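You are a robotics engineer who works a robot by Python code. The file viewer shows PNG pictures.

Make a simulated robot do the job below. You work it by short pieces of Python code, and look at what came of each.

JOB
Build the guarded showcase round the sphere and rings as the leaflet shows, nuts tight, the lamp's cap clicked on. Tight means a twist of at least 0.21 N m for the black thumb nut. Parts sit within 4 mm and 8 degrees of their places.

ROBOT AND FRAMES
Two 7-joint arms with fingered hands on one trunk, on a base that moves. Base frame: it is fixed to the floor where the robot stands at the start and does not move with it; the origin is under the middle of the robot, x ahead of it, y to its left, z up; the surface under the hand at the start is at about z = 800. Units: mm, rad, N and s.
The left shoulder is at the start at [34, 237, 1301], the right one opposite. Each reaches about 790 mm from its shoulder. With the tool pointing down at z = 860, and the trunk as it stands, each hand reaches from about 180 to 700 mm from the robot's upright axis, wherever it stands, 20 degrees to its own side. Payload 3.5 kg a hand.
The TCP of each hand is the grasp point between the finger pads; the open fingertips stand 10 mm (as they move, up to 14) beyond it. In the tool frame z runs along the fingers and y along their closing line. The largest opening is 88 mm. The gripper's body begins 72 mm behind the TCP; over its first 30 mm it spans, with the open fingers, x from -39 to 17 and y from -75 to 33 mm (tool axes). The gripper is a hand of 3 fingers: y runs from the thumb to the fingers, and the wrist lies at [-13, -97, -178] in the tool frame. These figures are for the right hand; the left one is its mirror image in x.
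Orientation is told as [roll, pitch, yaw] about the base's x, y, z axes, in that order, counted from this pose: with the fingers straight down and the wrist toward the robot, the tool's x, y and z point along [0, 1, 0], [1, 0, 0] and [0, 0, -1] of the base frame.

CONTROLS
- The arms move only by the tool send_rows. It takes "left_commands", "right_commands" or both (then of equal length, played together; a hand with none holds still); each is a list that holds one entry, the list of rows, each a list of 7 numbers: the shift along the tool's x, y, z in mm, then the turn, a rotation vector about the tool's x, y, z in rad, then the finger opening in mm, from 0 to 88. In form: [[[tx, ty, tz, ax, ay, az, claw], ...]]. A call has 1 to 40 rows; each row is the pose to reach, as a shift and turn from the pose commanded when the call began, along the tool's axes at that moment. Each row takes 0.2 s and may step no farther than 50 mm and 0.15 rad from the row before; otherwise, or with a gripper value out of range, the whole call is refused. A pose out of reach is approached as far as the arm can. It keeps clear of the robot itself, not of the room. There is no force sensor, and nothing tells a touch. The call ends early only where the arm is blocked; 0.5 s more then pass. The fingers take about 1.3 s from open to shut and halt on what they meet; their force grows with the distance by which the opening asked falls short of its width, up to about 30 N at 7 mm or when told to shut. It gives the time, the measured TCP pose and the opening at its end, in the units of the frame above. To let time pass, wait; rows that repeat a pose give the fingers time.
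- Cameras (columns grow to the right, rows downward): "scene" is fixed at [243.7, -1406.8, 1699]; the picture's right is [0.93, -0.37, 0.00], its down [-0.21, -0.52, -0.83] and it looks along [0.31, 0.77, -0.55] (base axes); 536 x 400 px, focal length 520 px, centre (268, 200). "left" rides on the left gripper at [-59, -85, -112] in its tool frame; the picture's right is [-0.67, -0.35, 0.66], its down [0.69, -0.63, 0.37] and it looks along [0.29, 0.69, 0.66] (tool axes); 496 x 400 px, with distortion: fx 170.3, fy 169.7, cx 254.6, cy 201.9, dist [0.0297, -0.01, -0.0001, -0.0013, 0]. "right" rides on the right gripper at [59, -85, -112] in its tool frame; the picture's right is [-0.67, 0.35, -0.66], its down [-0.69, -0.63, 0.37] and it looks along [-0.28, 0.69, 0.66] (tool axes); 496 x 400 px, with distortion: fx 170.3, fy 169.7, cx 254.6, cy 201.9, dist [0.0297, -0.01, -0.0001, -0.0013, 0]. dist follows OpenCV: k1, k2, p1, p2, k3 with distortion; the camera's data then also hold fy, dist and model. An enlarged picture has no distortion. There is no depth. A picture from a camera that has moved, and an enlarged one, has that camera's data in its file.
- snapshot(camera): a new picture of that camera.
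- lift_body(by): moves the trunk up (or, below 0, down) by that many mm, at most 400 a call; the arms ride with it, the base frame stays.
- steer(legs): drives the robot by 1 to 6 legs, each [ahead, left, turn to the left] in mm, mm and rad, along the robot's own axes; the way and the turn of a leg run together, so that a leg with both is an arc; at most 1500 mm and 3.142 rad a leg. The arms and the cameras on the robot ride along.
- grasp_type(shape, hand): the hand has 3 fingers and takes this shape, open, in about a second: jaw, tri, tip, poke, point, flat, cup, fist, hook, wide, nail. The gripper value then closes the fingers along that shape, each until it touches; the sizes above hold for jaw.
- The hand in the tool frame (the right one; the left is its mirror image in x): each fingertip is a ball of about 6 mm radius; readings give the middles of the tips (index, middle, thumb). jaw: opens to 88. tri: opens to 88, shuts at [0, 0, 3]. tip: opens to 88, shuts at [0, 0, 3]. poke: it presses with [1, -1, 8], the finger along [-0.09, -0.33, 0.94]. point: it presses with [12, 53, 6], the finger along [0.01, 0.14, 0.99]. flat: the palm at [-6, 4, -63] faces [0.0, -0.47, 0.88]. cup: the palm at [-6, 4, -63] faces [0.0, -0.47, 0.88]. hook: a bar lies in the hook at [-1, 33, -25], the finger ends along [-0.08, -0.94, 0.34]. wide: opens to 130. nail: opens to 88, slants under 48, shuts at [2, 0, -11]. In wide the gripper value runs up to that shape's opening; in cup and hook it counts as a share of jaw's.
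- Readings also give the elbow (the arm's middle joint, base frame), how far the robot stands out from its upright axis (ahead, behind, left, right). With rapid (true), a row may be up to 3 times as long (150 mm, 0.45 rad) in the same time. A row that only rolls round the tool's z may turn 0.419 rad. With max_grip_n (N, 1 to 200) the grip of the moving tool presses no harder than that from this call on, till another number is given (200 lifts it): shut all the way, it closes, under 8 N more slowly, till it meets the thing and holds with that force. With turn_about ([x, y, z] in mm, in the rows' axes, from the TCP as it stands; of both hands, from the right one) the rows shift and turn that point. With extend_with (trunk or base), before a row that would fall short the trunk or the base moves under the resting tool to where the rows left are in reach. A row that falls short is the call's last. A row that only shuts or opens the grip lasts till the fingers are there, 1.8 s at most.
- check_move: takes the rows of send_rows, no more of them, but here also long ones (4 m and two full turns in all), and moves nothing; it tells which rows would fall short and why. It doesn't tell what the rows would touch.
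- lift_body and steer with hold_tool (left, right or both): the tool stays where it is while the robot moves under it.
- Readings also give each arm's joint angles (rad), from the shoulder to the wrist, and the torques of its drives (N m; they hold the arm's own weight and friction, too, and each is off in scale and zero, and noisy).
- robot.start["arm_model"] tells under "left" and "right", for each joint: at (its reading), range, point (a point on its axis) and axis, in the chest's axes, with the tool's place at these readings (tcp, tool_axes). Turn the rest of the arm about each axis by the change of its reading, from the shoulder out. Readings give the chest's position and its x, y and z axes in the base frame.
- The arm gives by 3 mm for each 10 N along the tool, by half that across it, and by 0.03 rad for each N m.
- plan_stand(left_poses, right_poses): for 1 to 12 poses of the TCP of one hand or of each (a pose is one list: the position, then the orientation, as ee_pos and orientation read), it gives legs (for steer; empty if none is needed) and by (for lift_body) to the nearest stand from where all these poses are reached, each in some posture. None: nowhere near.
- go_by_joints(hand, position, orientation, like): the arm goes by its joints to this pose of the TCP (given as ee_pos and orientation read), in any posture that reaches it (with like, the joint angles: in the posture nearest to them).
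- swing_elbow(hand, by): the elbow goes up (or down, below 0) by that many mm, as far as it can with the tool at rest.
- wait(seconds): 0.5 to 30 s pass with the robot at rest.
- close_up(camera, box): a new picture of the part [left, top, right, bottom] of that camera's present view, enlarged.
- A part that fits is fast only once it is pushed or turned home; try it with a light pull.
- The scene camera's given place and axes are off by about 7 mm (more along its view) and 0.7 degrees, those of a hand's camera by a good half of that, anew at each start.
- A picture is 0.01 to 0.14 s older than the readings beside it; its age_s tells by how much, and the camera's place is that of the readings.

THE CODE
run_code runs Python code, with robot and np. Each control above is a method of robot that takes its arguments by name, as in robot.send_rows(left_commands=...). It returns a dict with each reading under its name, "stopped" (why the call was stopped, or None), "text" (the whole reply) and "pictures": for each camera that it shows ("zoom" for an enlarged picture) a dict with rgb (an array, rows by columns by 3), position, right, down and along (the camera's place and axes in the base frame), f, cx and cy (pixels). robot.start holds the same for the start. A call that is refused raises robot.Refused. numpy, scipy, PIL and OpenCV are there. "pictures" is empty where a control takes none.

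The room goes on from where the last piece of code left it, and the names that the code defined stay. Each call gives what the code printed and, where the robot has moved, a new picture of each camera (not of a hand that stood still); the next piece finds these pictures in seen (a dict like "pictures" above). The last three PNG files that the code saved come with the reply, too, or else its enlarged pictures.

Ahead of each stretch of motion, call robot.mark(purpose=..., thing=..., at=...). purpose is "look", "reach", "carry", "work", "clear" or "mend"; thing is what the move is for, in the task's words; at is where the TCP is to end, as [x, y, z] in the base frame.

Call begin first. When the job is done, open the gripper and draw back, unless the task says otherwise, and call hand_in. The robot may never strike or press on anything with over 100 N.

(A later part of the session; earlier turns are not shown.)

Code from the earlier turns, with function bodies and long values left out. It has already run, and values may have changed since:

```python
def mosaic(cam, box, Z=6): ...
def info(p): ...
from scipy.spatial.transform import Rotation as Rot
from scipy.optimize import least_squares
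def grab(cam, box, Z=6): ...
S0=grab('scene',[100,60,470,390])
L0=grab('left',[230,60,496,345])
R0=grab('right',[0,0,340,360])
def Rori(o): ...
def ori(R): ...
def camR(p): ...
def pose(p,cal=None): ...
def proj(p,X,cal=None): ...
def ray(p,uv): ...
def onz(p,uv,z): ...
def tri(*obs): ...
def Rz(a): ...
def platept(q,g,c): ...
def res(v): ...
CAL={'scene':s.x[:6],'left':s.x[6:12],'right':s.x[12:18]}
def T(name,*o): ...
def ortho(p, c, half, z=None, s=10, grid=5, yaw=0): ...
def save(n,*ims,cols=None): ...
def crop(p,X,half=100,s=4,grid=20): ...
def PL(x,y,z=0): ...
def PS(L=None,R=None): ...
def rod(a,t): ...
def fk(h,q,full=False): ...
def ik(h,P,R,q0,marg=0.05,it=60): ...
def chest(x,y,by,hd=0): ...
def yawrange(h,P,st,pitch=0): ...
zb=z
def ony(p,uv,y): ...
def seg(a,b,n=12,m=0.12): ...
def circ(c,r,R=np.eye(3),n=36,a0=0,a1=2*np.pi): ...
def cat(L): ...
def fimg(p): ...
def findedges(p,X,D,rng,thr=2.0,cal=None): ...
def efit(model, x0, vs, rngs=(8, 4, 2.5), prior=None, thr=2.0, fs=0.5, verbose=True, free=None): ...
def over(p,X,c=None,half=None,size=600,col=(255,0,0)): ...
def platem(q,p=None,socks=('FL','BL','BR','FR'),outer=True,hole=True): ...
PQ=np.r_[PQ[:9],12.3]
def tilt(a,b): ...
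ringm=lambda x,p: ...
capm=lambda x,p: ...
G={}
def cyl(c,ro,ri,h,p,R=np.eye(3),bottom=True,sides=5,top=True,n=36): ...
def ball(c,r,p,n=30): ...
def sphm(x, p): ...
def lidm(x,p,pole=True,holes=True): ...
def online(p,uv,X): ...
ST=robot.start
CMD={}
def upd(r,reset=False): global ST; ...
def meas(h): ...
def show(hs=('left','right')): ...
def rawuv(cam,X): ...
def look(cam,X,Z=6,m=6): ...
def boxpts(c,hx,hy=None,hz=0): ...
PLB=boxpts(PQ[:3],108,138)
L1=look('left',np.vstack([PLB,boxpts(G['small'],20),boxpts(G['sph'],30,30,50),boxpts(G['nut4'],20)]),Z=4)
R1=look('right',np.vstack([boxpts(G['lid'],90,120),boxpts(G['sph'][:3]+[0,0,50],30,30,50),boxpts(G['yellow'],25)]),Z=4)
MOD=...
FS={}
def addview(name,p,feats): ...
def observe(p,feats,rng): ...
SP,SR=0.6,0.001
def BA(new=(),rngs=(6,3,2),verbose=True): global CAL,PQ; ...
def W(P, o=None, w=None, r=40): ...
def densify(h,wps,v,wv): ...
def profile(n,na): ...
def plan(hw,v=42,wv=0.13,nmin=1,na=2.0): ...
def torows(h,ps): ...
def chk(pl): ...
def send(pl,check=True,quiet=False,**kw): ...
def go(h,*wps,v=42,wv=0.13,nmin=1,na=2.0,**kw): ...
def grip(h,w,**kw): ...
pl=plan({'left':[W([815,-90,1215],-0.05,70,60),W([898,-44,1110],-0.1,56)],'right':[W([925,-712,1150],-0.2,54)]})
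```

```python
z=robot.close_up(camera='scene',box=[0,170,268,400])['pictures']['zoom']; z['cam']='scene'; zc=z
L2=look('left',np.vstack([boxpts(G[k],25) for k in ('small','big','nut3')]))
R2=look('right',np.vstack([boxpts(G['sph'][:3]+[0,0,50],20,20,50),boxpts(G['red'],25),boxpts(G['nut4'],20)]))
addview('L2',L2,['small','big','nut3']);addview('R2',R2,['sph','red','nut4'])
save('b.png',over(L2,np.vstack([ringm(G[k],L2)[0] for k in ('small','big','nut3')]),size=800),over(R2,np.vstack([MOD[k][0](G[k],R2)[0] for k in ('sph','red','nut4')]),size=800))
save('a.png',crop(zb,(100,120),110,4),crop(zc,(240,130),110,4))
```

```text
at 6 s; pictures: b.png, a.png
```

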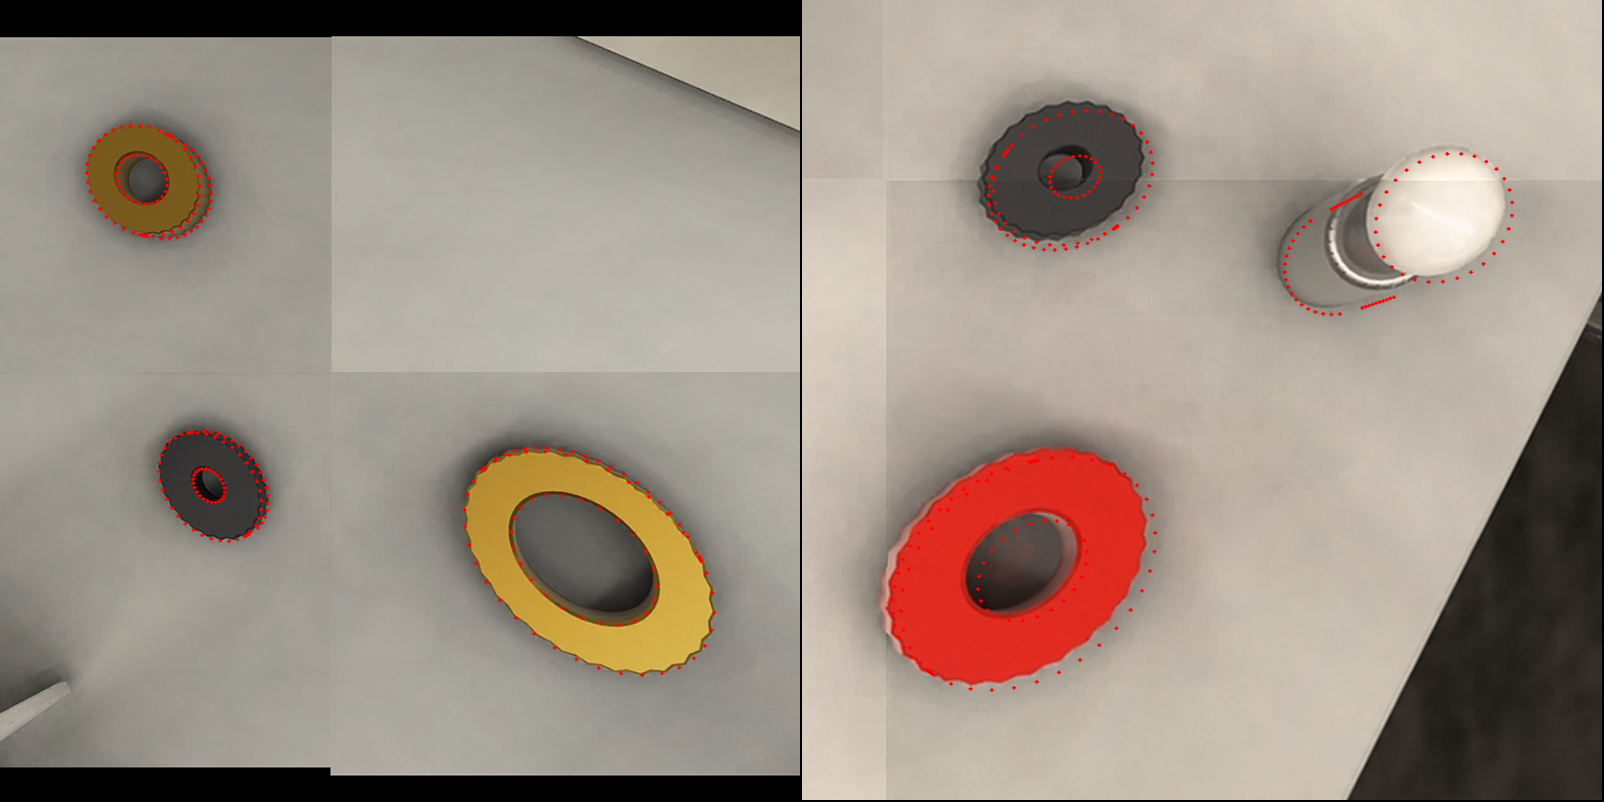

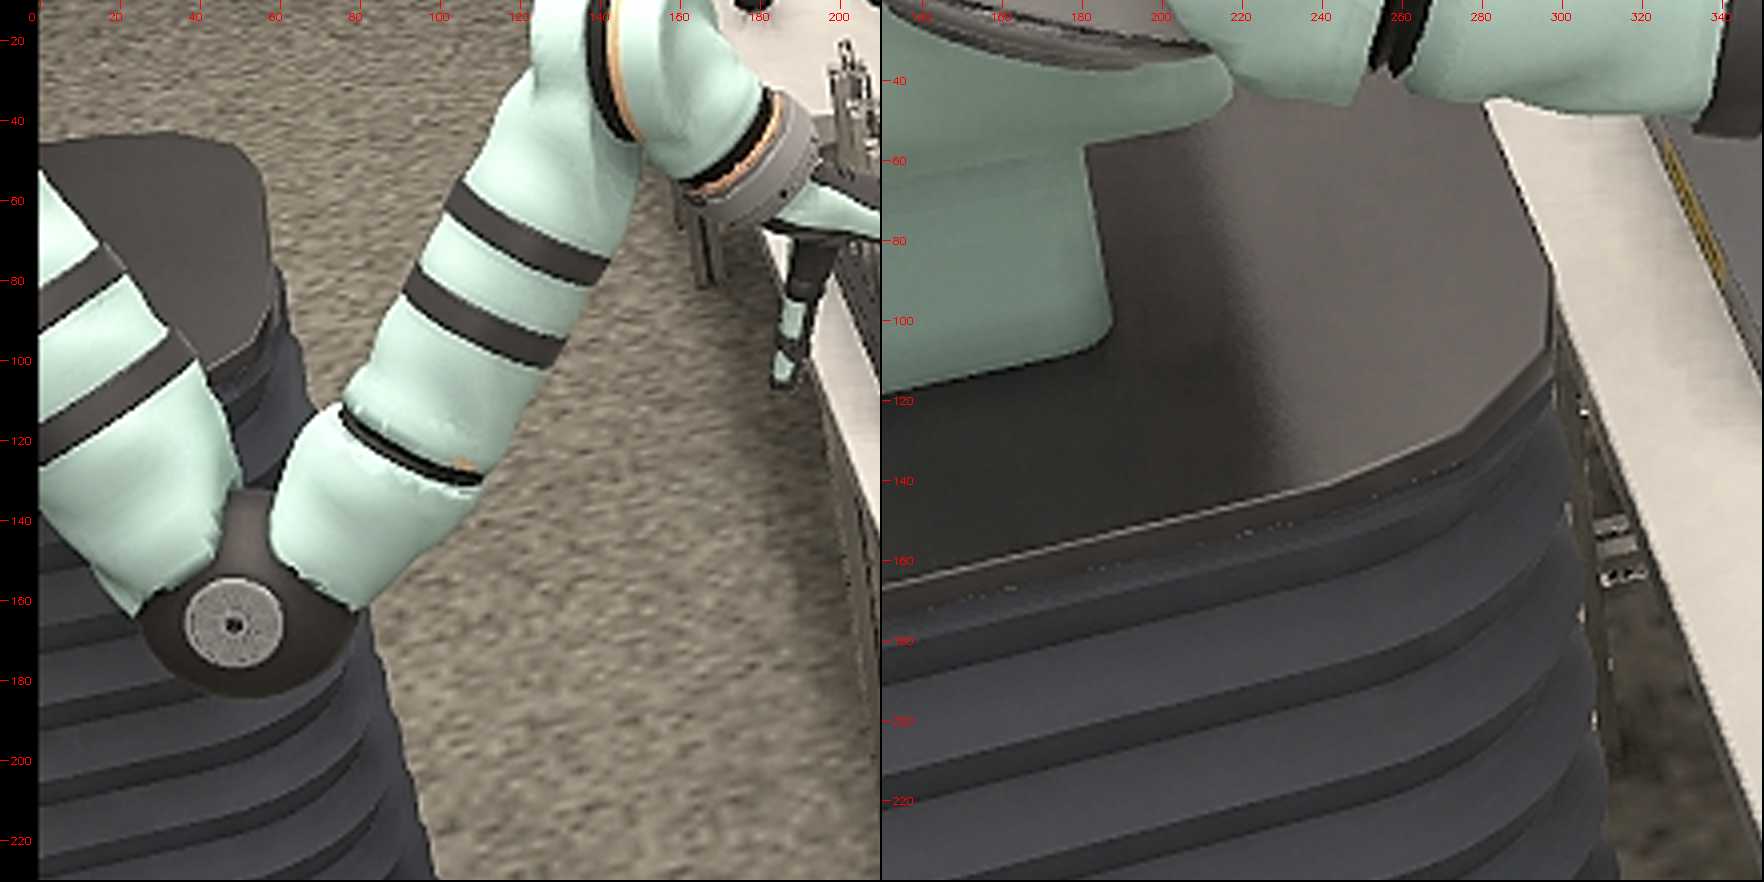

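```python
zb2=dict(zb);zb2['position']=zb['position']+np.array([242,-401.3,0]);
print(tri((zb2,(57.5,84)),(zc,(297.5,87))), tri((zb2,(54.5,95)),(zc,(295,106))))
def reg(p,feats,rngs=(20,10,5,2.5),sp=2.,sr=0.003,verbose=True,models=None):
    # register one view's pose against known features
    p.setdefault('dp',np.zeros(6));sv=np.array([sp]*3+[sr]*3)
    ms=models or [(lambda p,k=k:MOD[k][0](G[k],p)) for k in feats]
    for rng in rngs:
        ob=[findedges(p,*m(p),rng) for m in ms];Xs=[m(p)[0] for m in ms]
        def f(y):
            p['dp']=y*sv
            return np.r_[np.concatenate([((proj(p,X)-o)*n).sum(1)[ok] for X,(o,n,ok) in zip(Xs,ob)]),y*0.7]
        s=least_squares(f,p['dp']/sv,loss='cauchy',f_scale=max(0.6,rng/4));f(s.x)
    r=s.fun[:-6]
    if verbose: print('reg',p['cam'],p['dp']*[1,1,1,1e3,1e3,1e3],'n',len(r),'in1px %.2f med %.2f'%((np.abs(r)<1).mean(),np.median(np.abs(r))))
reg(L2,FS['L2'][1]);reg(R2,FS['R2'][1])
SP,SR=1.0,0.0015
BA(['L2','R2'],rngs=(4,2))
```

```text
(array([ 397.89, -480.85, 1033.55]), array([1.18, 1.18])) (array([ 388.48, -501.79, 1021.15]), array([1.13, 1.13]))
reg left [ 6.29 -0.47  0.89  0.74 14.68  5.31] n 203 in1px 0.68 med 0.63
reg right [ 0.85 -1.3  -0.92 -2.82  3.32  0.5 ] n 201 in1px 0.83 med 0.36
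scene [ 0.74 -6.52 -3.08 -7.03  7.23 -1.9 ] +- [1.82 1.25 1.28 0.63 1.17 0.86]
left [ 2.19 -2.17  1.96 -0.15  0.9  -0.12] +- [1.12 1.22 1.14 1.49 1.5  1.35]
right [-1.85  0.64 -1.33 -1.42 -3.01 -4.04] +- [1.07 1.14 1.06 1.43 1.22 1.29]
S0 [0. 0. 0. 0. 0. 0.] {'plate': 0.19, 'lid': 0.08, 'sph': 0.2, 'big': 0.3, 'nut1': 0.18, 'nut2': 0.19, 'nut3': 0.19, 'nut4': 0.26, 'green': 0.34, 'yellow': 0.21, 'red': 0.28, 'cap': 0.09}
L0 [-0.4   0.09 -0.12 -0.1   0.27 -0.12] {'plate': 0.24, 'big': 0.47, 'small': 0.12, 'nut1': 0.38, 'nut2': 0.28, 'nut3': 0.14}
R0 [-0.16 -0.14  0.32  0.64  0.57 -0.71] {'plate': 0.1, 'big': 0.4, 'small': 0.18, 'nut1': 0.18, 'nut2': 0.23, 'nut3': 0.19, 'green': 0.19, 'yellow': 0.28, 'cap': 0.18}
L1 [ 0.81 -0.59 -0.45  0.03 -0.23 -0.41] {'plate': 0.5, 'sph': 0.12, 'nut4': 0.24, 'nut2': 0.27}
R1 [-0.17  1.16  0.07  0.28 -0.19  0.98] {'lid': 0.07, 'sph': 0.12, 'nut4': 0.19, 'red': 0.12, 'green': 0.3}
L2 [-0.06  0.09  0.23 -0.01  0.05  0.51] {'small': 0.38, 'big': 0.65, 'nut3': 0.53}
R2 [-0.17 -0.79 -0.49 -1.06  0.42  0.13] {'sph': 0.22, 'red': 0.29, 'nut4': 0.54}
big [779.38 -57.89 815.86  22.46  13.66  15.71] 
cap [ 549.47 -368.5   816.56   19.85    0.     16.12] 
green [ 647.54 -712.33  821.22   19.6     8.44   21.03] 
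lid [ 609.1  -545.05  805.9    -0.02    0.      0.     87.98  118.02    5.15    7.91   76.      6.02] -0.0229
nut1 [583.93  62.72 812.52  13.78   4.37   9.1 ] 
nut2 [670.28  65.75 812.48  13.71   4.37   9.15] 
nut3 [833.22   7.05 812.67  13.72   4.36   9.11] 
nut4 [ 924.8  -653.73  812.39   13.73    4.41    8.97] 
plate [ 616.66 -168.64  829.97   -0.02  104.83  134.97   70.    100.01   12.23   12.33] -0.0198
red [ 858.88 -687.95  821.02   19.59    8.46   20.9 ] 
small [905.53 -43.16 815.35  17.74   8.05  14.81] 
sph [ 930.93 -712.21  800.24   11.88   44.     80.97   12.31] 
yellow [ 500.7  -714.76  821.13   19.63    8.42   20.98] 
plate sd [1.11 1.06 0.73]
at 6 s; pictures: none, as the robot has not moved
```

```python
robot.mark(purpose='reach',thing='small ring (left hand) and sphere (right hand)',at=[906,-43,813])
r=robot.lift_body(by=-200); upd(r)
for h in CMD: CMD[h][0]=CMD[h][0]+[0,0,-200]
show(); print(r['chest axes'],r['stands out'])
L3=look('left',np.vstack([boxpts(G[k],25) for k in ('small','nut3')]),Z=4)
R3=look('right',np.vstack([boxpts(G['sph'][:3]+[0,0,50],20,20,50),boxpts(G['nut4'],20)]),Z=4)
save('b.png',over(L3,np.vstack([ringm(G[k],L3)[0] for k in ('small','nut3')]),size=800),over(R3,np.vstack([MOD[k][0](G[k],R3)[0] for k in ('sph','nut4')]),size=800))
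```

```text
t 8.8 stopped None base [241.5, -401.1, -0.001] chest [278.9, -399.7, 1085.2]
left [894.4, -45.1, 914.5] [0.0, 0.002, -0.096] w 57.8 | meas-cmd [-3.6 -1.1  4.5] [0.2  1.99 4.  ] 
   elbow [552.9, -15.8, 936.6] q [0.983, 0.675, 0.108, 1.412, 1.23, -1.929, 0.625] 
   tau [16.8, 6.68, 3.53, 3.44, -0.04, 0.53, 0.18] tips [[-5.0, 34.2, 3.6], [8.8, 33.9, 2.6], [-0.7, -35.1, 3.5]]
right [922.7, -714.9, 951.8] [-0.001, 0.001, -0.197] w 55.0 | meas-cmd [-2.3 -2.9  1.8] [-0.78  1.18  3.  ] 
   elbow [601.1, -686.2, 951.0] q [1.201, 0.351, 0.307, 1.34, 0.749, -2.119, 0.806] 
   tau [15.13, 6.04, 0.48, 4.22, -0.09, 0.17, -0.03] tips [[4.6, 33.6, 3.6], [-8.6, 33.5, 3.4], [-0.2, -33.5, 2.9]]
[[0.9752, -0.003, -0.2215], [0.0029, 1.0, -0.0005], [0.2215, -0.0002, 0.9752]] [743.0, 260.0, 452.0, 361.0]
at 9 s; pictures: scene, right, left, b.png
```

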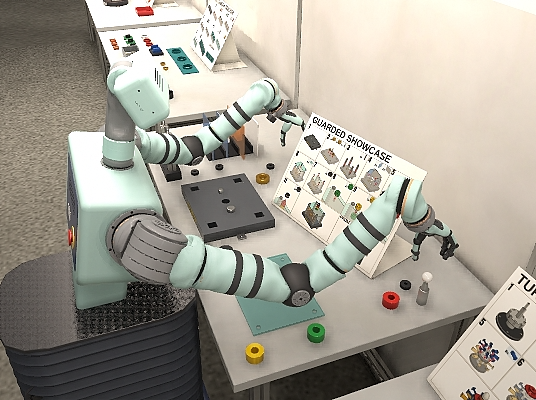

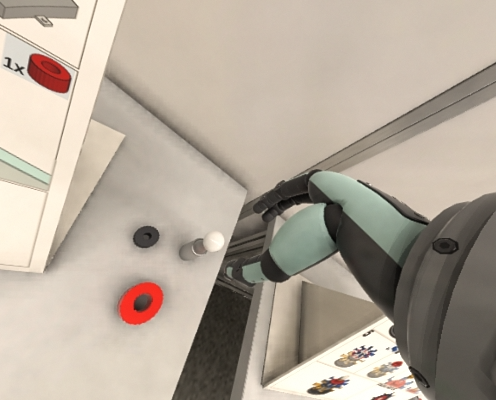

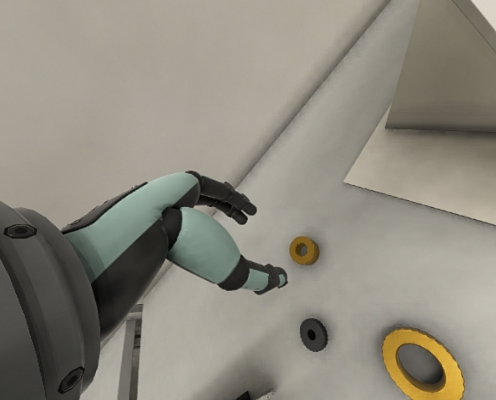

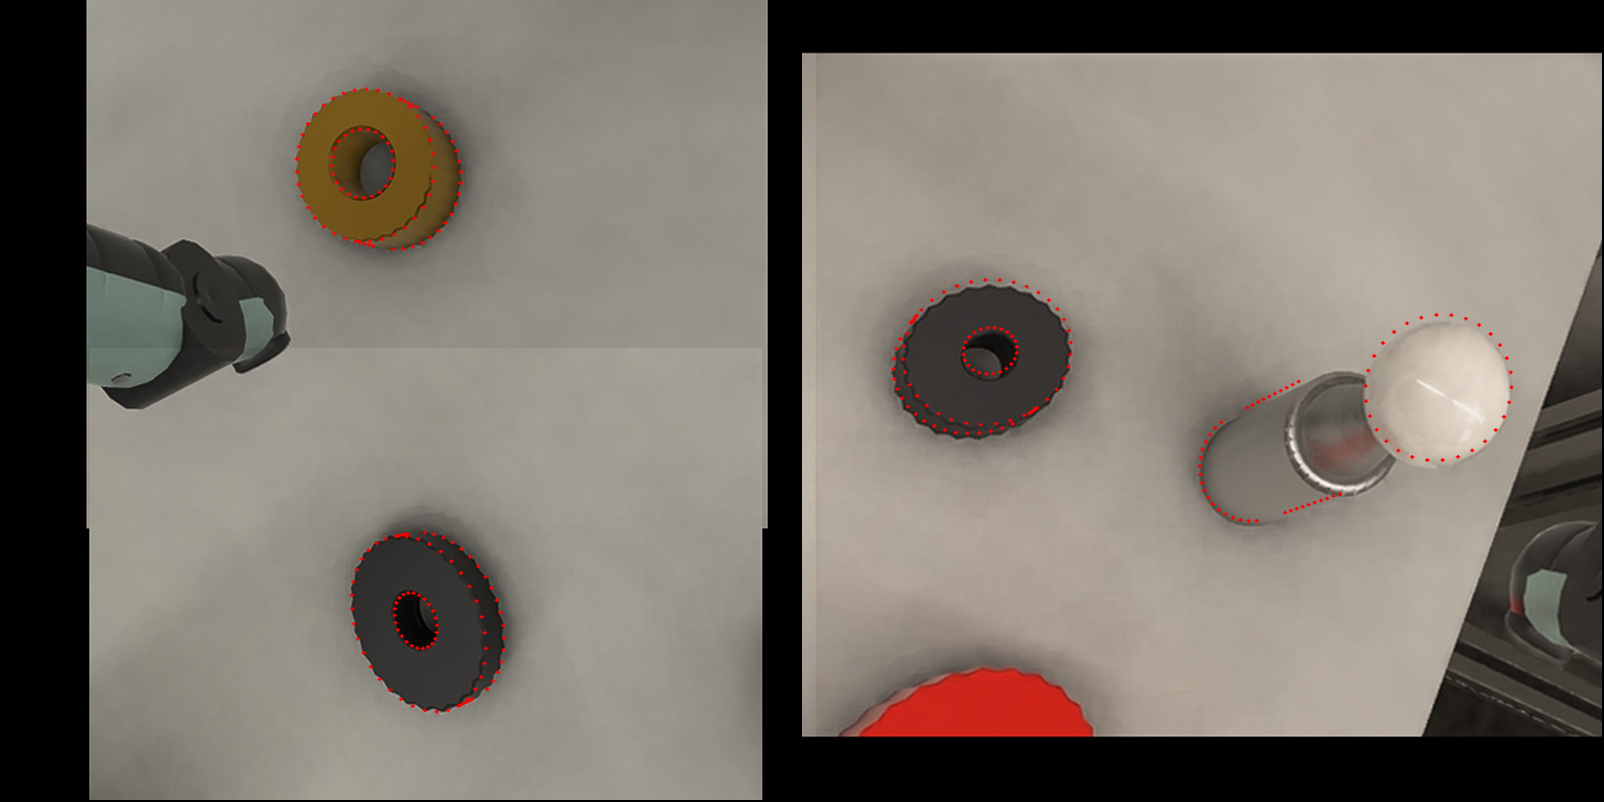

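```python
def chest(x,y,by,hd=0):
    a=0.024+max(0,-by)*0.000995
    return np.array([x,y,0])+Rz(hd)@np.array([-22+300*(np.sin(a)-0.024),0,1291.5+by-300*(1-np.cos(a))]), Rz(hd)@Rot.from_rotvec([0,a,0]).as_matrix()
def curchest(): return np.array(ST['chest position']),np.array(ST['chest axes']).T
def boxd(X,c,hs,R=np.eye(3)):
    Y=np.abs((X-np.array(c))@R)-hs; return np.linalg.norm(np.maximum(Y,0),axis=-1)+np.minimum(Y.max(-1),0)
la,lb,lc=np.array([756.6,-188.4,801]),np.array([864,-594.7,801]),np.array([899.8,-150.6,1062.6])
e1=(lb-la)/np.linalg.norm(lb-la);e2=(lc-la)/np.linalg.norm(lc-la);RL=np.array([e1,e2,np.cross(e1,e2)]).T
OBS={'table':([790,-170,787],[345,600,13],Rz(-0.02)),'plate':([616.7,-168.6,815],[105,135,15],Rz(-0.02)),'leaflet':((lb+lc)/2,[211,151,3],RL),
 'rackposts':([513,165,888],[14,103,89],np.eye(3)),'panelsB':([696,180,867],[28,63,67],np.eye(3)),'panelsO':([797,178,867],[28,93,67],np.eye(3)),'pole':([609,-545,845],[8,8,41],np.eye(3))}
def armpts(h,q,ch):
    P,Rt,pts,axs=fk(h,q,True);c,Rc=ch;w=lambda x:c+Rc@x
    s,e,wr=w(pts[1]),w(pts[3]),w(pts[5]);P=w(P);Rt=Rc@Rt;m=1 if h=='right' else -1
    t=np.linspace(0,1,8)[:,None]
    X=np.vstack([s+(e-s)*t,e+(wr-e)*t,wr+(P+Rt@[-11*m,-45,-110]-wr)*t[::2],P+Rt@[59*m,-85,-112],P+Rt@[-8*m,-5,-75]])
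    return X,np.r_[[55]*7,48,[48]*8,[45]*4,25,28],e
def predict(h,ps,ch=None,q=None,verbose=True):
    ch=ch or curchest();c,Rc=ch;q=np.array(ST[h+'_joint angles'] if q is None else q);best={};els=[];bad=[]
    for i,(P,R,w) in enumerate(ps):
        q,ok=ik(h,Rc.T@(P-c),Rc.T@R,q,marg=0.02)
        if not ok: bad.append(i)
        X,rr,e=armpts(h,q,ch);els.append(e)
        for k,o in OBS.items():
            d=boxd(X,*o)-rr;j=d.argmin()
            if k not in best or d[j]<best[k][0]: best[k]=(round(float(d[j])),i,'U' if j<7 else 'E' if j<9 else 'F' if j<16 else 'W' if j<20 else 'cam' if j==20 else 'palm')
    if verbose: print(h,'end elbow',els[-1],'q',q,'bad',bad,'\n   near:',{k:v for k,v in best.items() if v[0]<70})
    return q
# test predictor on the last rows
predict('left',pl['left'],chest(241.5,-401.1,0),[1.052, 0.026, 0.113, 1.714, 1.227, -2.864, 1.443]);predict('right',pl['right'],chest(241.5,-401.1,0),[0.307, 0.347, 0.11, 2.187, 1.162, -2.29, 1.019])
print(chest(241.5,-401.1,-200))
pl=plan({'left':[W([905.5,-43,814],-0.1,56)],'right':[W([931,-712,841],-0.2,54)]})
for by in (-200,-130,-100,-80):
    print(by)
    for h in pl: predict(h,pl[h],chest(241.5,-401.1,by))
```

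```text
left end elbow [ 535.6   -59.66 1189.2 ] q [ 1.01  0.51  0.13  0.96  0.95 -1.65  0.31] bad [] 
   near: {}
right end elbow [ 558.61 -710.22 1226.45] q [ 1.17  0.47 -0.04  0.87  0.79 -1.67  0.75] bad [] 
   near: {}
(array([ 278.65, -401.1 , 1084.07]), array([[ 0.98,  0.  ,  0.22],
       [ 0.  ,  1.  ,  0.  ],
       [-0.22,  0.  ,  0.98]]))
-200
left end elbow [537.   -27.72 903.44] q [ 0.88  0.6   0.07  1.27  1.04 -1.58  0.4 ] bad [] 
   near: {'table': (55, 3, 'E'), 'plate': (26, 3, 'E'), 'leaflet': (51, 2, 'cam'), 'rackposts': (38, 0, 'E'), 'panelsO': (67, 3, 'W')}
right end elbow [ 570.18 -699.23  903.9 ] q [ 1.01  0.36  0.19  1.26  0.64 -1.74  0.71] bad [] 
   near: {'table': (56, 3, 'E'), 'leaflet': (69, 3, 'cam')}
-130
left end elbow [524.58 -47.13 976.93] q [ 0.84  0.52  0.01  0.98  0.91 -1.26  0.18] bad [] 
   near: {'table': (61, 3, 'palm'), 'leaflet': (51, 2, 'cam'), 'rackposts': (50, 0, 'E'), 'panelsO': (67, 3, 'W')}
right end elbow [ 548.67 -700.83  981.03] q [ 0.95  0.35  0.08  0.99  0.53 -1.38  0.62] bad [] 
   near: {'leaflet': (69, 3, 'cam')}
-100
left end elbow [ 526.45  -58.1  1016.2 ] q [ 0.86  0.49 -0.02  0.79  0.88 -1.11  0.07] bad [] 
   near: {'table': (61, 3, 'palm'), 'leaflet': (51, 2, 'cam'), 'rackposts': (65, 0, 'E'), 'panelsO': (67, 3, 'W')}
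right end elbow [ 546.26 -697.19 1021.56] q [ 0.95  0.35  0.04  0.82  0.49 -1.2   0.57] bad [] 
   near: {'leaflet': (69, 3, 'cam')}
-80
left end elbow [ 532.55  -68.14 1048.36] q [ 0.9   0.46 -0.03  0.62  0.88 -0.98 -0.04] bad [] 
   near: {'table': (61, 3, 'palm'), 'leaflet': (51, 2, 'cam'), 'panelsO': (67, 3, 'W')}
right end elbow [ 548.56 -692.21 1053.91] q [ 0.98  0.34  0.01  0.66  0.46 -1.07  0.52] bad [] 
   near: {'leaflet': (69, 3, 'cam')}
at 9 s; pictures: none, as the robot has not moved
```

```python
pl=plan({'left':[W([905.5,-43,814],-0.1,56,0),W([905,-43,880]),W([618,-116,880],-0.4),W([618,-116,844],r=0),W([618,-116,890]),W([780,-58,880],-0.1),W([780,-58,814],r=0),W([780,-58,880]),W([616,-220,880],-0.4),W([616,-220,844])]},v=20)
pr=plan({'right':[W([931,-712,841],-0.2,54,0),W([931,-712,930]),W([760,-660,960]),W([660,-400,960],0.5),W([617,-168,910],0.7),W([617,-168,850])]},v=20)
for by in (-200,-130,-100):
    print(by)
    predict('left',pl['left'],chest(241.5,-401.1,by));predict('right',pr['right'],chest(241.5,-401.1,by))
addview('L3',L3,['small','nut3']);addview('R3',R3,['sph','nut4'])
reg(R3,FS['R3'][1],sp=1,sr=0.001,rngs=(8,4,2));BA(['L3','R3'],rngs=(4,2))
```

```text
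-200
left end elbow [ 400.7  -108.2   788.99] q [ 0.38  0.21 -0.    2.49  1.57 -2.7   1.19] bad [23, 49, 50, 51, 52, 53] 
   near: {'table': (-32, 51, 'E'), 'plate': (14, 51, 'F'), 'leaflet': (51, 4, 'cam'), 'rackposts': (-23, 37, 'F'), 'panelsO': (69, 5, 'W')}
right end elbow [ 522.61 -493.44  895.03] q [ 1.1  -0.26 -0.88  1.57  0.86 -2.03  1.35] bad [21, 22, 23, 24, 25, 26, 27, 28, 29, 30, 31, 32, 33, 34, 35, 36, 37] 
   near: {'table': (-2, 30, 'E'), 'plate': (67, 47, 'palm'), 'pole': (-1, 17, 'E')}
-130
left end elbow [319.03 -46.88 873.33] q [ 0.12  0.41 -0.21  2.39  0.99 -1.9   0.76] bad [] 
   near: {'table': (65, 37, 'palm'), 'plate': (53, 37, 'palm'), 'leaflet': (51, 4, 'cam'), 'rackposts': (30, 15, 'F'), 'panelsO': (69, 5, 'W')}
right end elbow [ 458.33 -496.06  935.52] q [ 0.81 -0.33 -0.86  1.42  0.54 -1.72  1.04] bad [] 
   near: {'table': (56, 26, 'E'), 'plate': (67, 47, 'palm')}
-100
left end elbow [297.09 -56.15 901.54] q [ 0.05  0.38 -0.23  2.29  0.88 -1.75  0.62] bad [] 
   near: {'table': (65, 37, 'palm'), 'plate': (53, 37, 'palm'), 'leaflet': (51, 4, 'cam'), 'rackposts': (37, 14, 'F'), 'panelsO': (69, 5, 'W')}
right end elbow [ 439.88 -496.84  961.77] q [ 0.73 -0.34 -0.86  1.33  0.44 -1.58  0.94] bad [] 
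   near: {'plate': (67, 47, 'palm')}
reg right [1.19 0.07 1.14 2.07 1.95 0.36] n 119 in1px 0.93 med 0.24
scene [ 0.43 -6.47 -2.97 -6.96  7.41 -1.7 ] +- [1.74 1.24 1.26 0.63 1.12 0.81]
left [ 2.06 -2.14  1.99 -0.02  1.08  0.05] +- [1.08 1.19 1.1  1.45 1.46 1.29]
right [-1.79  0.31 -1.49 -1.65 -3.15 -3.92] +- [1.03 1.11 1.03 1.36 1.18 1.24]
S0 [0. 0. 0. 0. 0. 0.] {'plate': 0.2, 'lid': 0.08, 'sph': 0.2, 'big': 0.26, 'nut1': 0.19, 'nut2': 0.2, 'nut3': 0.24, 'nut4': 0.34, 'green': 0.36, 'yellow': 0.21, 'red': 0.28, 'cap': 0.09}
L0 [-0.32  0.15 -0.11 -0.07  0.3  -0.15] {'plate': 0.24, 'big': 0.47, 'small': 0.14, 'nut1': 0.37, 'nut2': 0.28, 'nut3': 0.14}
R0 [-0.25 -0.19  0.12  0.59  0.48 -0.8 ] {'plate': 0.1, 'big': 0.4, 'small': 0.25, 'nut1': 0.17, 'nut2': 0.23, 'nut3': 0.2, 'green': 0.19, 'yellow': 0.28, 'cap': 0.18}
L1 [ 0.76 -0.61 -0.47  0.07 -0.21 -0.47] {'plate': 0.5, 'sph': 0.11, 'nut4': 0.28, 'nut2': 0.27}
R1 [-0.33  1.05 -0.16  0.18 -0.18  0.89] {'lid': 0.07, 'sph': 0.11, 'nut4': 0.23, 'red': 0.11, 'green': 0.3}
L2 [-0.05  0.1   0.14 -0.02  0.08  0.38] {'small': 0.47, 'big': 0.54, 'nut3': 0.51}
R2 [-0.37 -0.91 -0.62 -1.24  0.51  0.1 ] {'sph': 0.21, 'red': 0.31, 'nut4': 0.37}
L3 [-0.04 -0.03  0.12 -0.06 -0.05  0.18] {'small': 0.42, 'nut3': 0.48}
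R3 [ 0.5   0.27  0.59  0.37 -0.01  0.18] {'sph': 0.2, 'nut4': 0.39}
big [779.41 -57.83 815.91  22.43  13.69  15.79] 
cap [ 549.42 -368.37  816.58   19.85    0.     16.12] 
green [ 647.38 -712.24  821.23   19.6     8.44   21.03] 
lid [ 609.   -544.95  805.92   -0.02    0.      0.     87.98  118.03    5.15    7.91   76.      6.01] -0.0232
nut1 [583.99  62.86 812.55  13.78   4.37   9.1 ] 
nut2 [670.35  65.86 812.5   13.71   4.37   9.15] 
nut3 [833.27   7.13 812.66  13.7    4.43   9.09] 
nut4 [ 924.65 -653.7   812.37   13.75    4.54    8.93] 
plate [ 616.67 -168.52  829.99   -0.02  104.82  134.98   70.    100.01   12.23   12.33] -0.0200
red [ 858.7  -687.91  821.03   19.59    8.46   20.89] 
small [905.54 -43.13 815.38  17.72   8.15  14.84] 
sph [ 930.76 -712.19  800.28   11.87   44.     80.87   12.31] 
yellow [ 500.56 -714.63  821.16   19.63    8.42   20.98] 
plate sd [1.11 1.05 0.73]
at 9 s; pictures: none, as the robot has not moved
```

```python
robot.mark(purpose='reach',thing='small ring (left hand) and sphere (right hand)',at=[906,-43,813])
r=robot.lift_body(by=100,hold_tool='both'); upd(r); show(); print(r['chest axes'],r['trunk travel left (down, up)'])
```

```text
t 11.1 stopped None base [241.5, -401.1, -0.001] chest [243.2, -400.8, 1188.2]
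left [898.5, -45.2, 911.1] [-0.002, 0.006, -0.096] w 57.8 | meas-cmd [ 0.5 -1.2  1.1] [-1.4   6.17  4.01] 
   elbow [519.2, -38.3, 1026.1] q [0.853, 0.56, 0.009, 1.098, 0.993, -1.477, 0.326] 
   tau [17.36, 7.19, 3.42, 4.59, -0.04, 0.43, 0.16] tips [[-5.0, 34.2, 3.6], [8.8, 33.9, 2.6], [-0.7, -35.1, 3.5]]
right [925.2, -713.3, 948.8] [-0.001, 0.007, -0.196] w 55.0 | meas-cmd [ 0.2 -1.3 -1.2] [0.4  7.06 4.  ] 
   elbow [549.5, -697.1, 1041.6] q [1.009, 0.351, 0.145, 1.051, 0.599, -1.611, 0.656] 
   tau [15.44, 5.68, 1.61, 5.22, 0.04, 0.12, 0.03] tips [[4.6, 33.6, 3.6], [-8.6, 33.5, 3.4], [-0.2, -33.5, 2.9]]
[[0.9947, -0.0029, -0.1023], [0.0029, 1.0, -0.0003], [0.1023, 0.0, 0.9948]] [-266.0, 189.0]
at 11 s; pictures: scene, right, left
```

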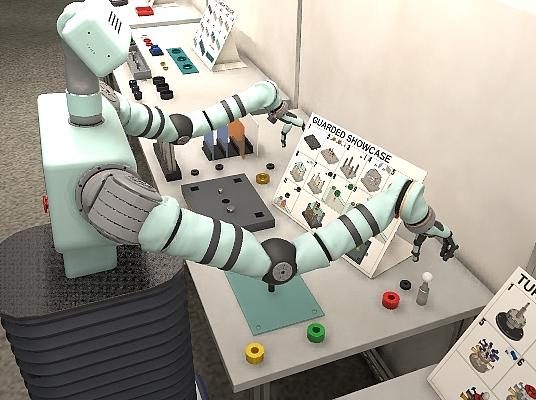

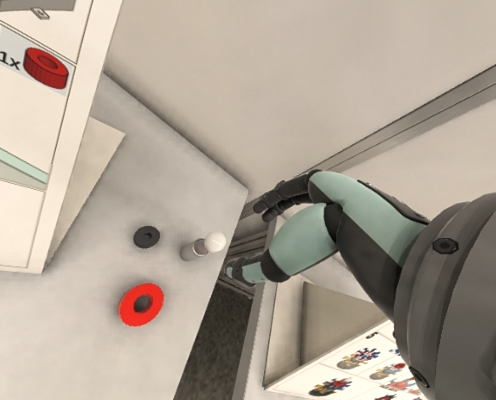

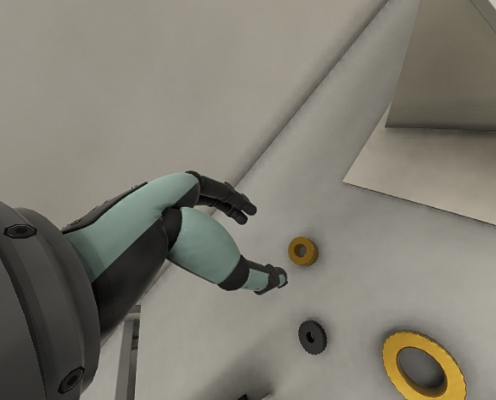

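```python
def chest(x,y,by,hd=0):
    a=np.interp(-by,[-100,0,100,200,300],[0.02,0.024,0.1025,0.2233,0.34])
    return np.array([x,y,0])+Rz(hd)@np.array([-22+300*(np.sin(a)-0.024),0,1290.5+by-300*(1-np.cos(a))]), Rz(hd)@Rot.from_rotvec([0,a,0]).as_matrix()
pl=plan({'left':[W([905.5,-43.5,860],-0.1,56,20),W([905.5,-43.5,813.5])],'right':[W([930.5,-710.5,915],-0.2,54,15),W([930.5,-710.5,843])]},v=25)
for h in pl: predict(h,pl[h])
r=send(pl)
def truetcp(p):
    # TCP pose implied by the registered camera pose
    P,R=p['tcp'];d=p['dp'];Rd=Rot.from_rotvec(d[3:]).as_matrix();c=p['position']
    return c+d[:3]+Rd@(P-c),Rd@R
L4=look('left',boxpts(G['small'],35,35,10),Z=3)
R4=look('right',np.vstack([boxpts(G['sph'][:3]+[0,0,40],30,30,45),boxpts(G['nut4'],15)]),Z=3)
save('b.png',over(L4,ringm(G['small'],L4)[0],size=800,half=170),over(R4,np.vstack([MOD[k][0](G[k],R4)[0] for k in ('sph','nut4')]),size=800))
```

```text
left end elbow [ 527.36  -59.68 1023.56] q [ 0.88  0.49 -0.04  0.74  0.9  -1.07  0.05] bad [] 
   near: {'table': (60, 5, 'palm'), 'leaflet': (51, 4, 'cam'), 'rackposts': (67, 0, 'E'), 'panelsO': (68, 5, 'W')}
right end elbow [ 545.92 -693.68 1030.13] q [ 0.97  0.34  0.03  0.76  0.48 -1.18  0.55] bad [] 
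   near: {'leaflet': (69, 5, 'cam')}
6 rows
t 13.3 stopped None base [241.5, -401.1, -0.001] chest [241.2, -401.3, 1190.1]
left [903.4, -43.9, 815.2] [0.0, 0.004, -0.096] w 57.8 | meas-cmd [-2.1 -0.4  1.7] [0.39 3.98 4.  ] 
   elbow [523.4, -58.6, 1022.9] q [0.859, 0.494, -0.044, 0.777, 0.897, -1.1, 0.079] 
   tau [18.37, 6.8, 2.98, 4.11, 0.04, 0.62, 0.12] tips [[-5.0, 34.2, 3.6], [8.8, 33.9, 2.6], [-0.7, -35.1, 3.5]]
right [931.1, -711.2, 844.1] [-0.001, 0.007, -0.196] w 55.0 | meas-cmd [ 0.6 -0.7  1.1] [0.4  7.06 4.  ] 
   elbow [543.5, -693.7, 1035.0] q [0.969, 0.339, 0.033, 0.763, 0.489, -1.189, 0.553] 
   tau [15.89, 5.37, 1.49, 4.78, -0.07, 0.26, -0.01] tips [[4.6, 33.6, 3.6], [-8.6, 33.5, 3.4], [-0.2, -33.5, 2.9]]
at 13 s; pictures: scene, right, left, b.png
```

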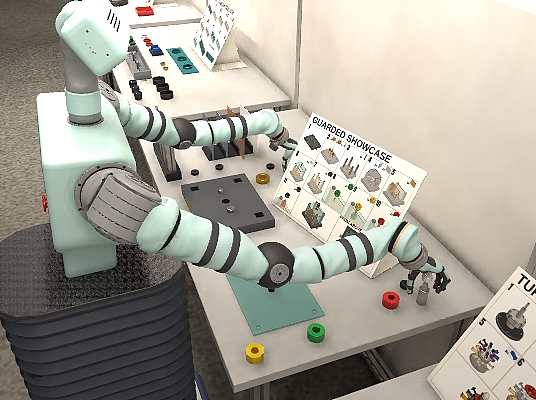

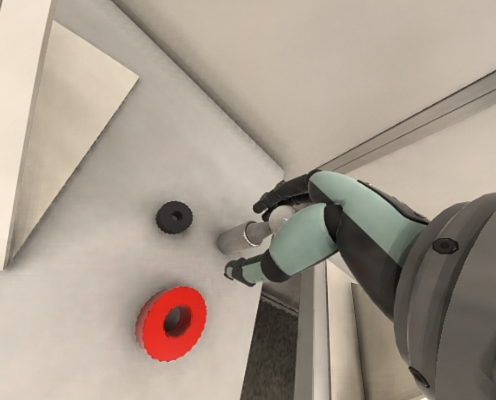

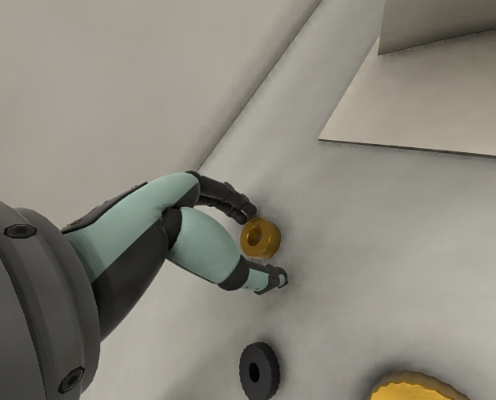

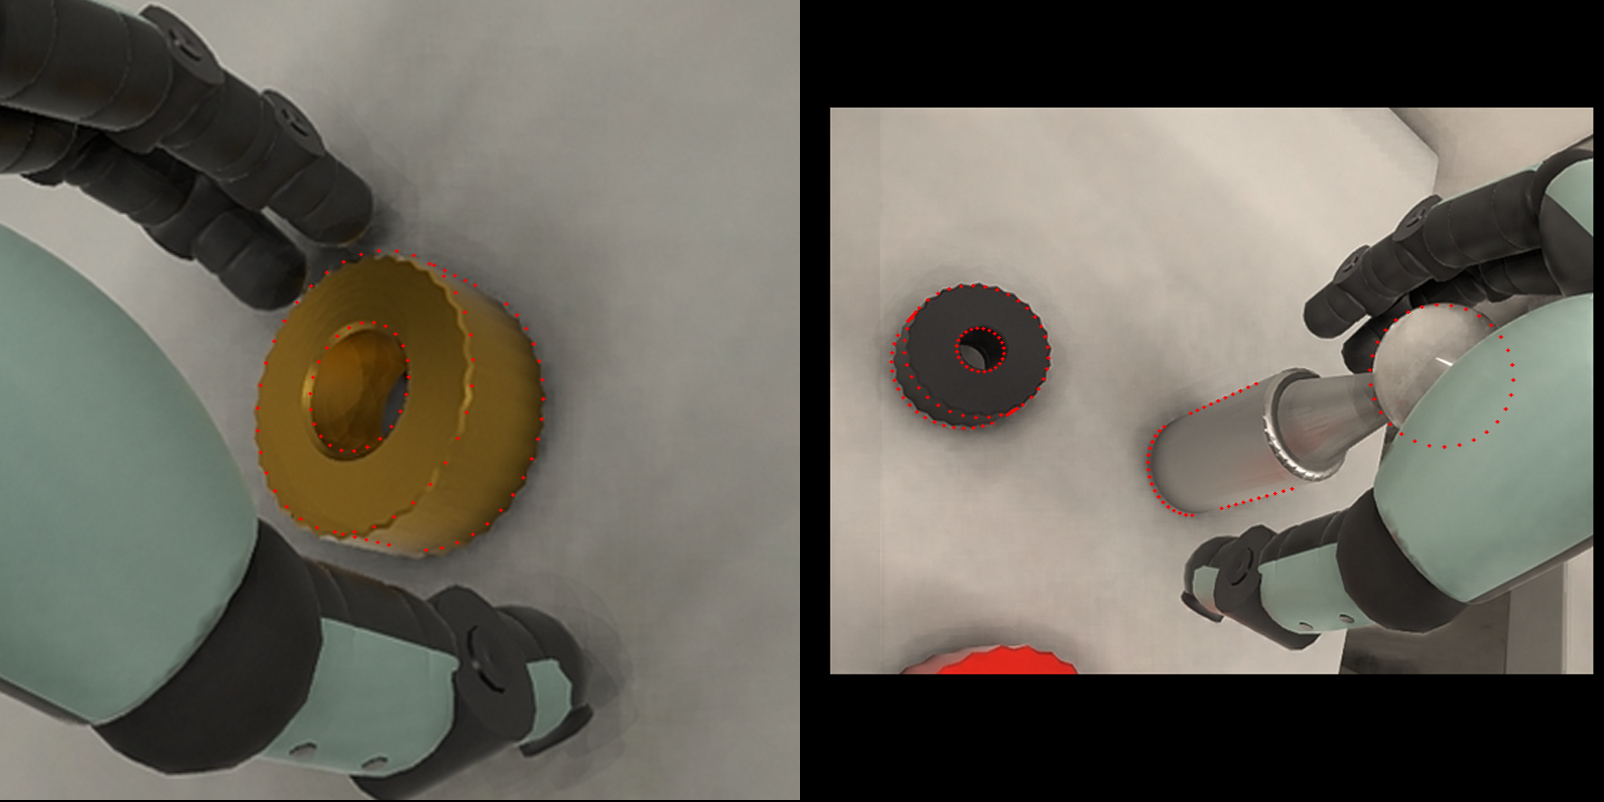

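```python
pl={'left':[(CMD['left'][0]+[1.5,0,-1.5],CMD['left'][1],46),(CMD['left'][0]+[1.5,0,-1.5],CMD['left'][1],0)],
    'right':[(CMD['right'][0]+[0,0,-1.0],CMD['right'][1],42),(CMD['right'][0]+[0,0,-1.0],CMD['right'][1],0)]}
r=send(pl,max_grip_n=20)
L5=look('left',boxpts(G['small'],35,35,10),Z=3)
R5=look('right',np.vstack([boxpts(G['sph'][:3]+[0,0,40],30,30,45),boxpts(G['nut4'],15)]),Z=3)
S5=look('scene',boxpts(G['sph'][:3]+[0,0,60],50,30,60))
save('b.png',over(L5,ringm(G['small'],L5)[0],size=640,half=170),over(R5,np.vstack([MOD[k][0](G[k],R5)[0] for k in ('sph','nut4')]),size=640),over(S5,sphm(G['sph'],S5)[0],size=640,half=180))
```

```text
2 rows
t 15.7 stopped None base [241.5, -401.1, -0.001] chest [241.5, -401.3, 1190.1]
left [904.7, -43.2, 813.3] [-0.002, 0.004, -0.096] w 27.0 | meas-cmd [-2.3  0.3  1.3] [-1.6   4.18  4.  ] 
   elbow [522.3, -58.3, 1021.8] q [0.862, 0.492, -0.045, 0.763, 0.895, -1.089, 0.072] 
   tau [18.8, 6.31, 2.96, 4.14, 0.02, 0.62, 0.13] tips [[-6.4, 17.8, 3.6], [9.0, 20.4, 3.1], [0.1, -21.0, 2.0]]
right [932.0, -711.0, 843.8] [0.001, 0.007, -0.196] w 15.6 | meas-cmd [ 1.5 -0.5  1.8] [2.36 6.67 4.  ] 
   elbow [543.5, -693.7, 1035.0] q [0.97, 0.34, 0.033, 0.756, 0.489, -1.183, 0.55] 
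   tau [16.35, 6.35, 1.45, 4.89, -0.13, 0.28, -0.05] tips [[5.8, 13.1, 4.0], [-9.7, 13.1, 3.1], [-0.1, -15.7, 2.1]]
at 16 s; pictures: scene, right, left, b.png
```

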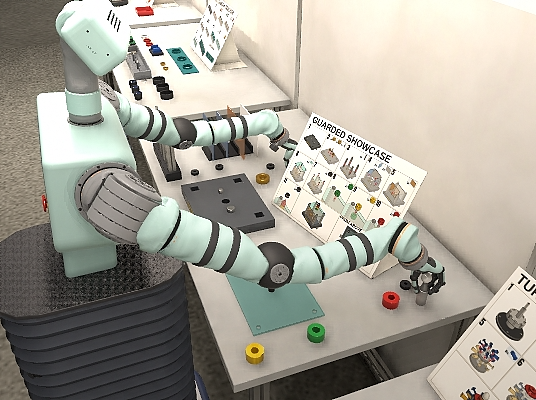

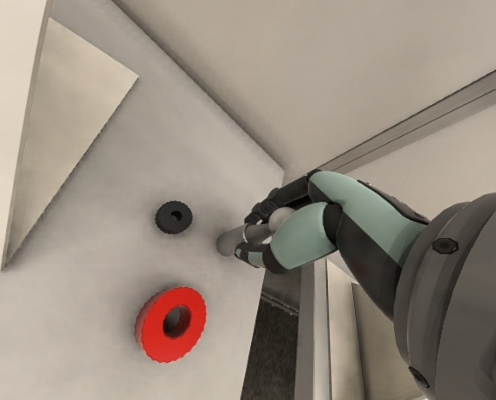

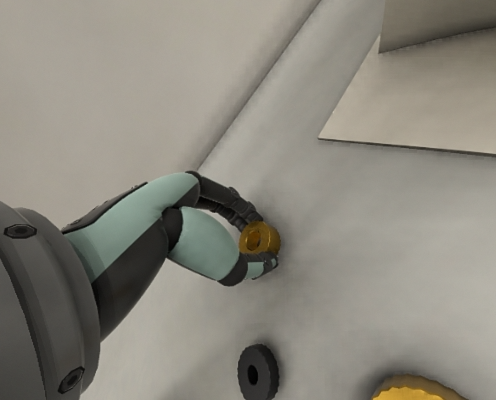

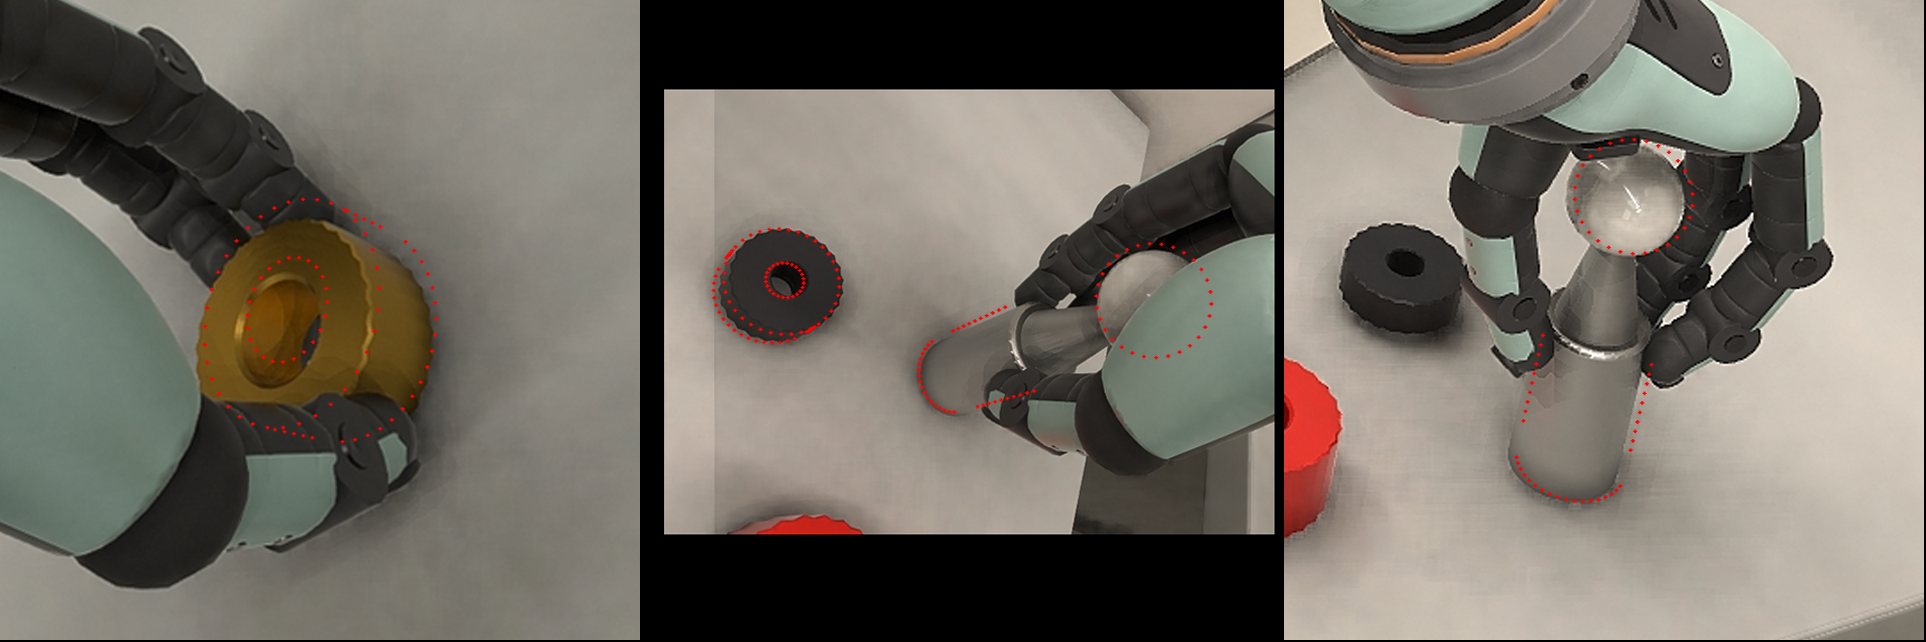

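```python
pegS=PL(0,52,10);pegB=PL(0,-52,10);print(pegS,pegB)
pl=plan({'left':[W([906,-43.5,885],-0.1,0,35),W([690,-95,890],-0.35,0,50),W([621,-117,880],-0.4,0,12),W([621,-117,862],-0.4)],
         'right':[W([930,-710,915],-0.2,0,35),W([790,-690,955],-0.05,0,90),W([660,-480,960],0.55,0,80),W([615,-350,945],0.8)]},v=36)
for h in pl: predict(h,pl[h])
print(chk(pl))
```

```text
[ 617.71 -116.53  839.99] [ 615.63 -220.51  839.99]
left end elbow [279.56  -2.56 929.14] q [-0.01  0.55  0.06  2.23  1.19 -1.69  0.43] bad [] 
   near: {'table': (68, 0, 'palm'), 'leaflet': (50, 1, 'cam'), 'rackposts': (32, 9, 'F'), 'panelsO': (69, 0, 'W')}
right end elbow [ 394.21 -551.72  920.33] q [ 0.45 -0.22 -0.49  2.07  0.9  -2.28  0.73] bad [] 
   near: {}
every row is in reach
left fingertips at the last pose, as now bent (base frame): [[633.0, -131.0, 860.0], [642.0, -118.0, 861.0], [600.0, -110.0, 862.0]]
right fingertips at the last pose, as now bent (base frame): [[619.0, -339.0, 943.0], [630.0, -349.0, 944.0], [603.0, -364.0, 944.0]]
at 16 s; pictures: scene
```

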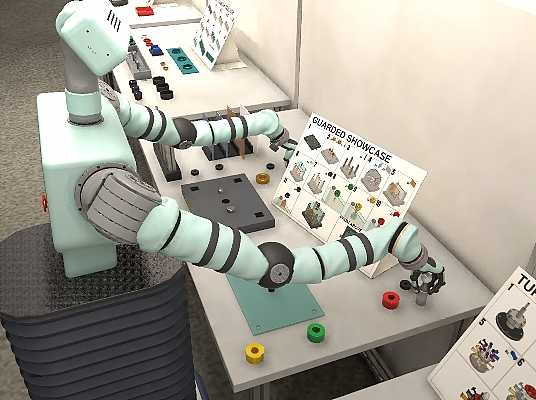

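```python
robot.mark(purpose='carry',thing='small ring to its peg; sphere toward the plate',at=[618,-117,843])
r=send(pl)
L6=look('left',PLB,Z=3);L6z=look('left',boxpts(pegS+[0,0,12],25,25,22),Z=5)
R6=look('right',PLB,Z=4)
save('b.png',over(L6,platem(PQ)[0],size=900),over(R6,platem(PQ)[0],size=900))
```

```text
18 rows
t 20.4 stopped None base [241.5, -401.1, -0.001] chest [239.3, -400.2, 1189.2]
left [619.9, -118.2, 863.2] [0.003, 0.005, -0.396] w 26.1 | meas-cmd [-1.1 -1.2  1.2] [4.7  3.45 3.99] 
   elbow [279.4, -2.2, 927.4] q [-0.012, 0.55, 0.058, 2.246, 1.19, -1.703, 0.463] 
   tau [5.13, 5.25, 4.26, 3.54, -0.08, 0.67, 0.15] tips [[-4.0, 18.3, 2.9], [8.8, 20.1, 2.8], [0.1, -21.0, 2.0]]
right [616.2, -352.2, 949.6] [0.001, -0.003, 0.799] w 2.5 | meas-cmd [ 1.2 -2.2  4.6] [ 2.85 -1.37 -1.  ] 
   elbow [496.3, -664.2, 969.5] q [0.77, 0.236, -0.754, 2.105, 1.176, -2.053, 1.154] 
   tau [10.33, -0.8, 3.56, 3.34, -0.16, 0.06, 0.03] tips [[4.9, 5.4, 3.1], [-9.0, 4.7, 1.4], [1.2, -5.9, 0.9]]
at 21 s; pictures: scene, right, left, b.png
```

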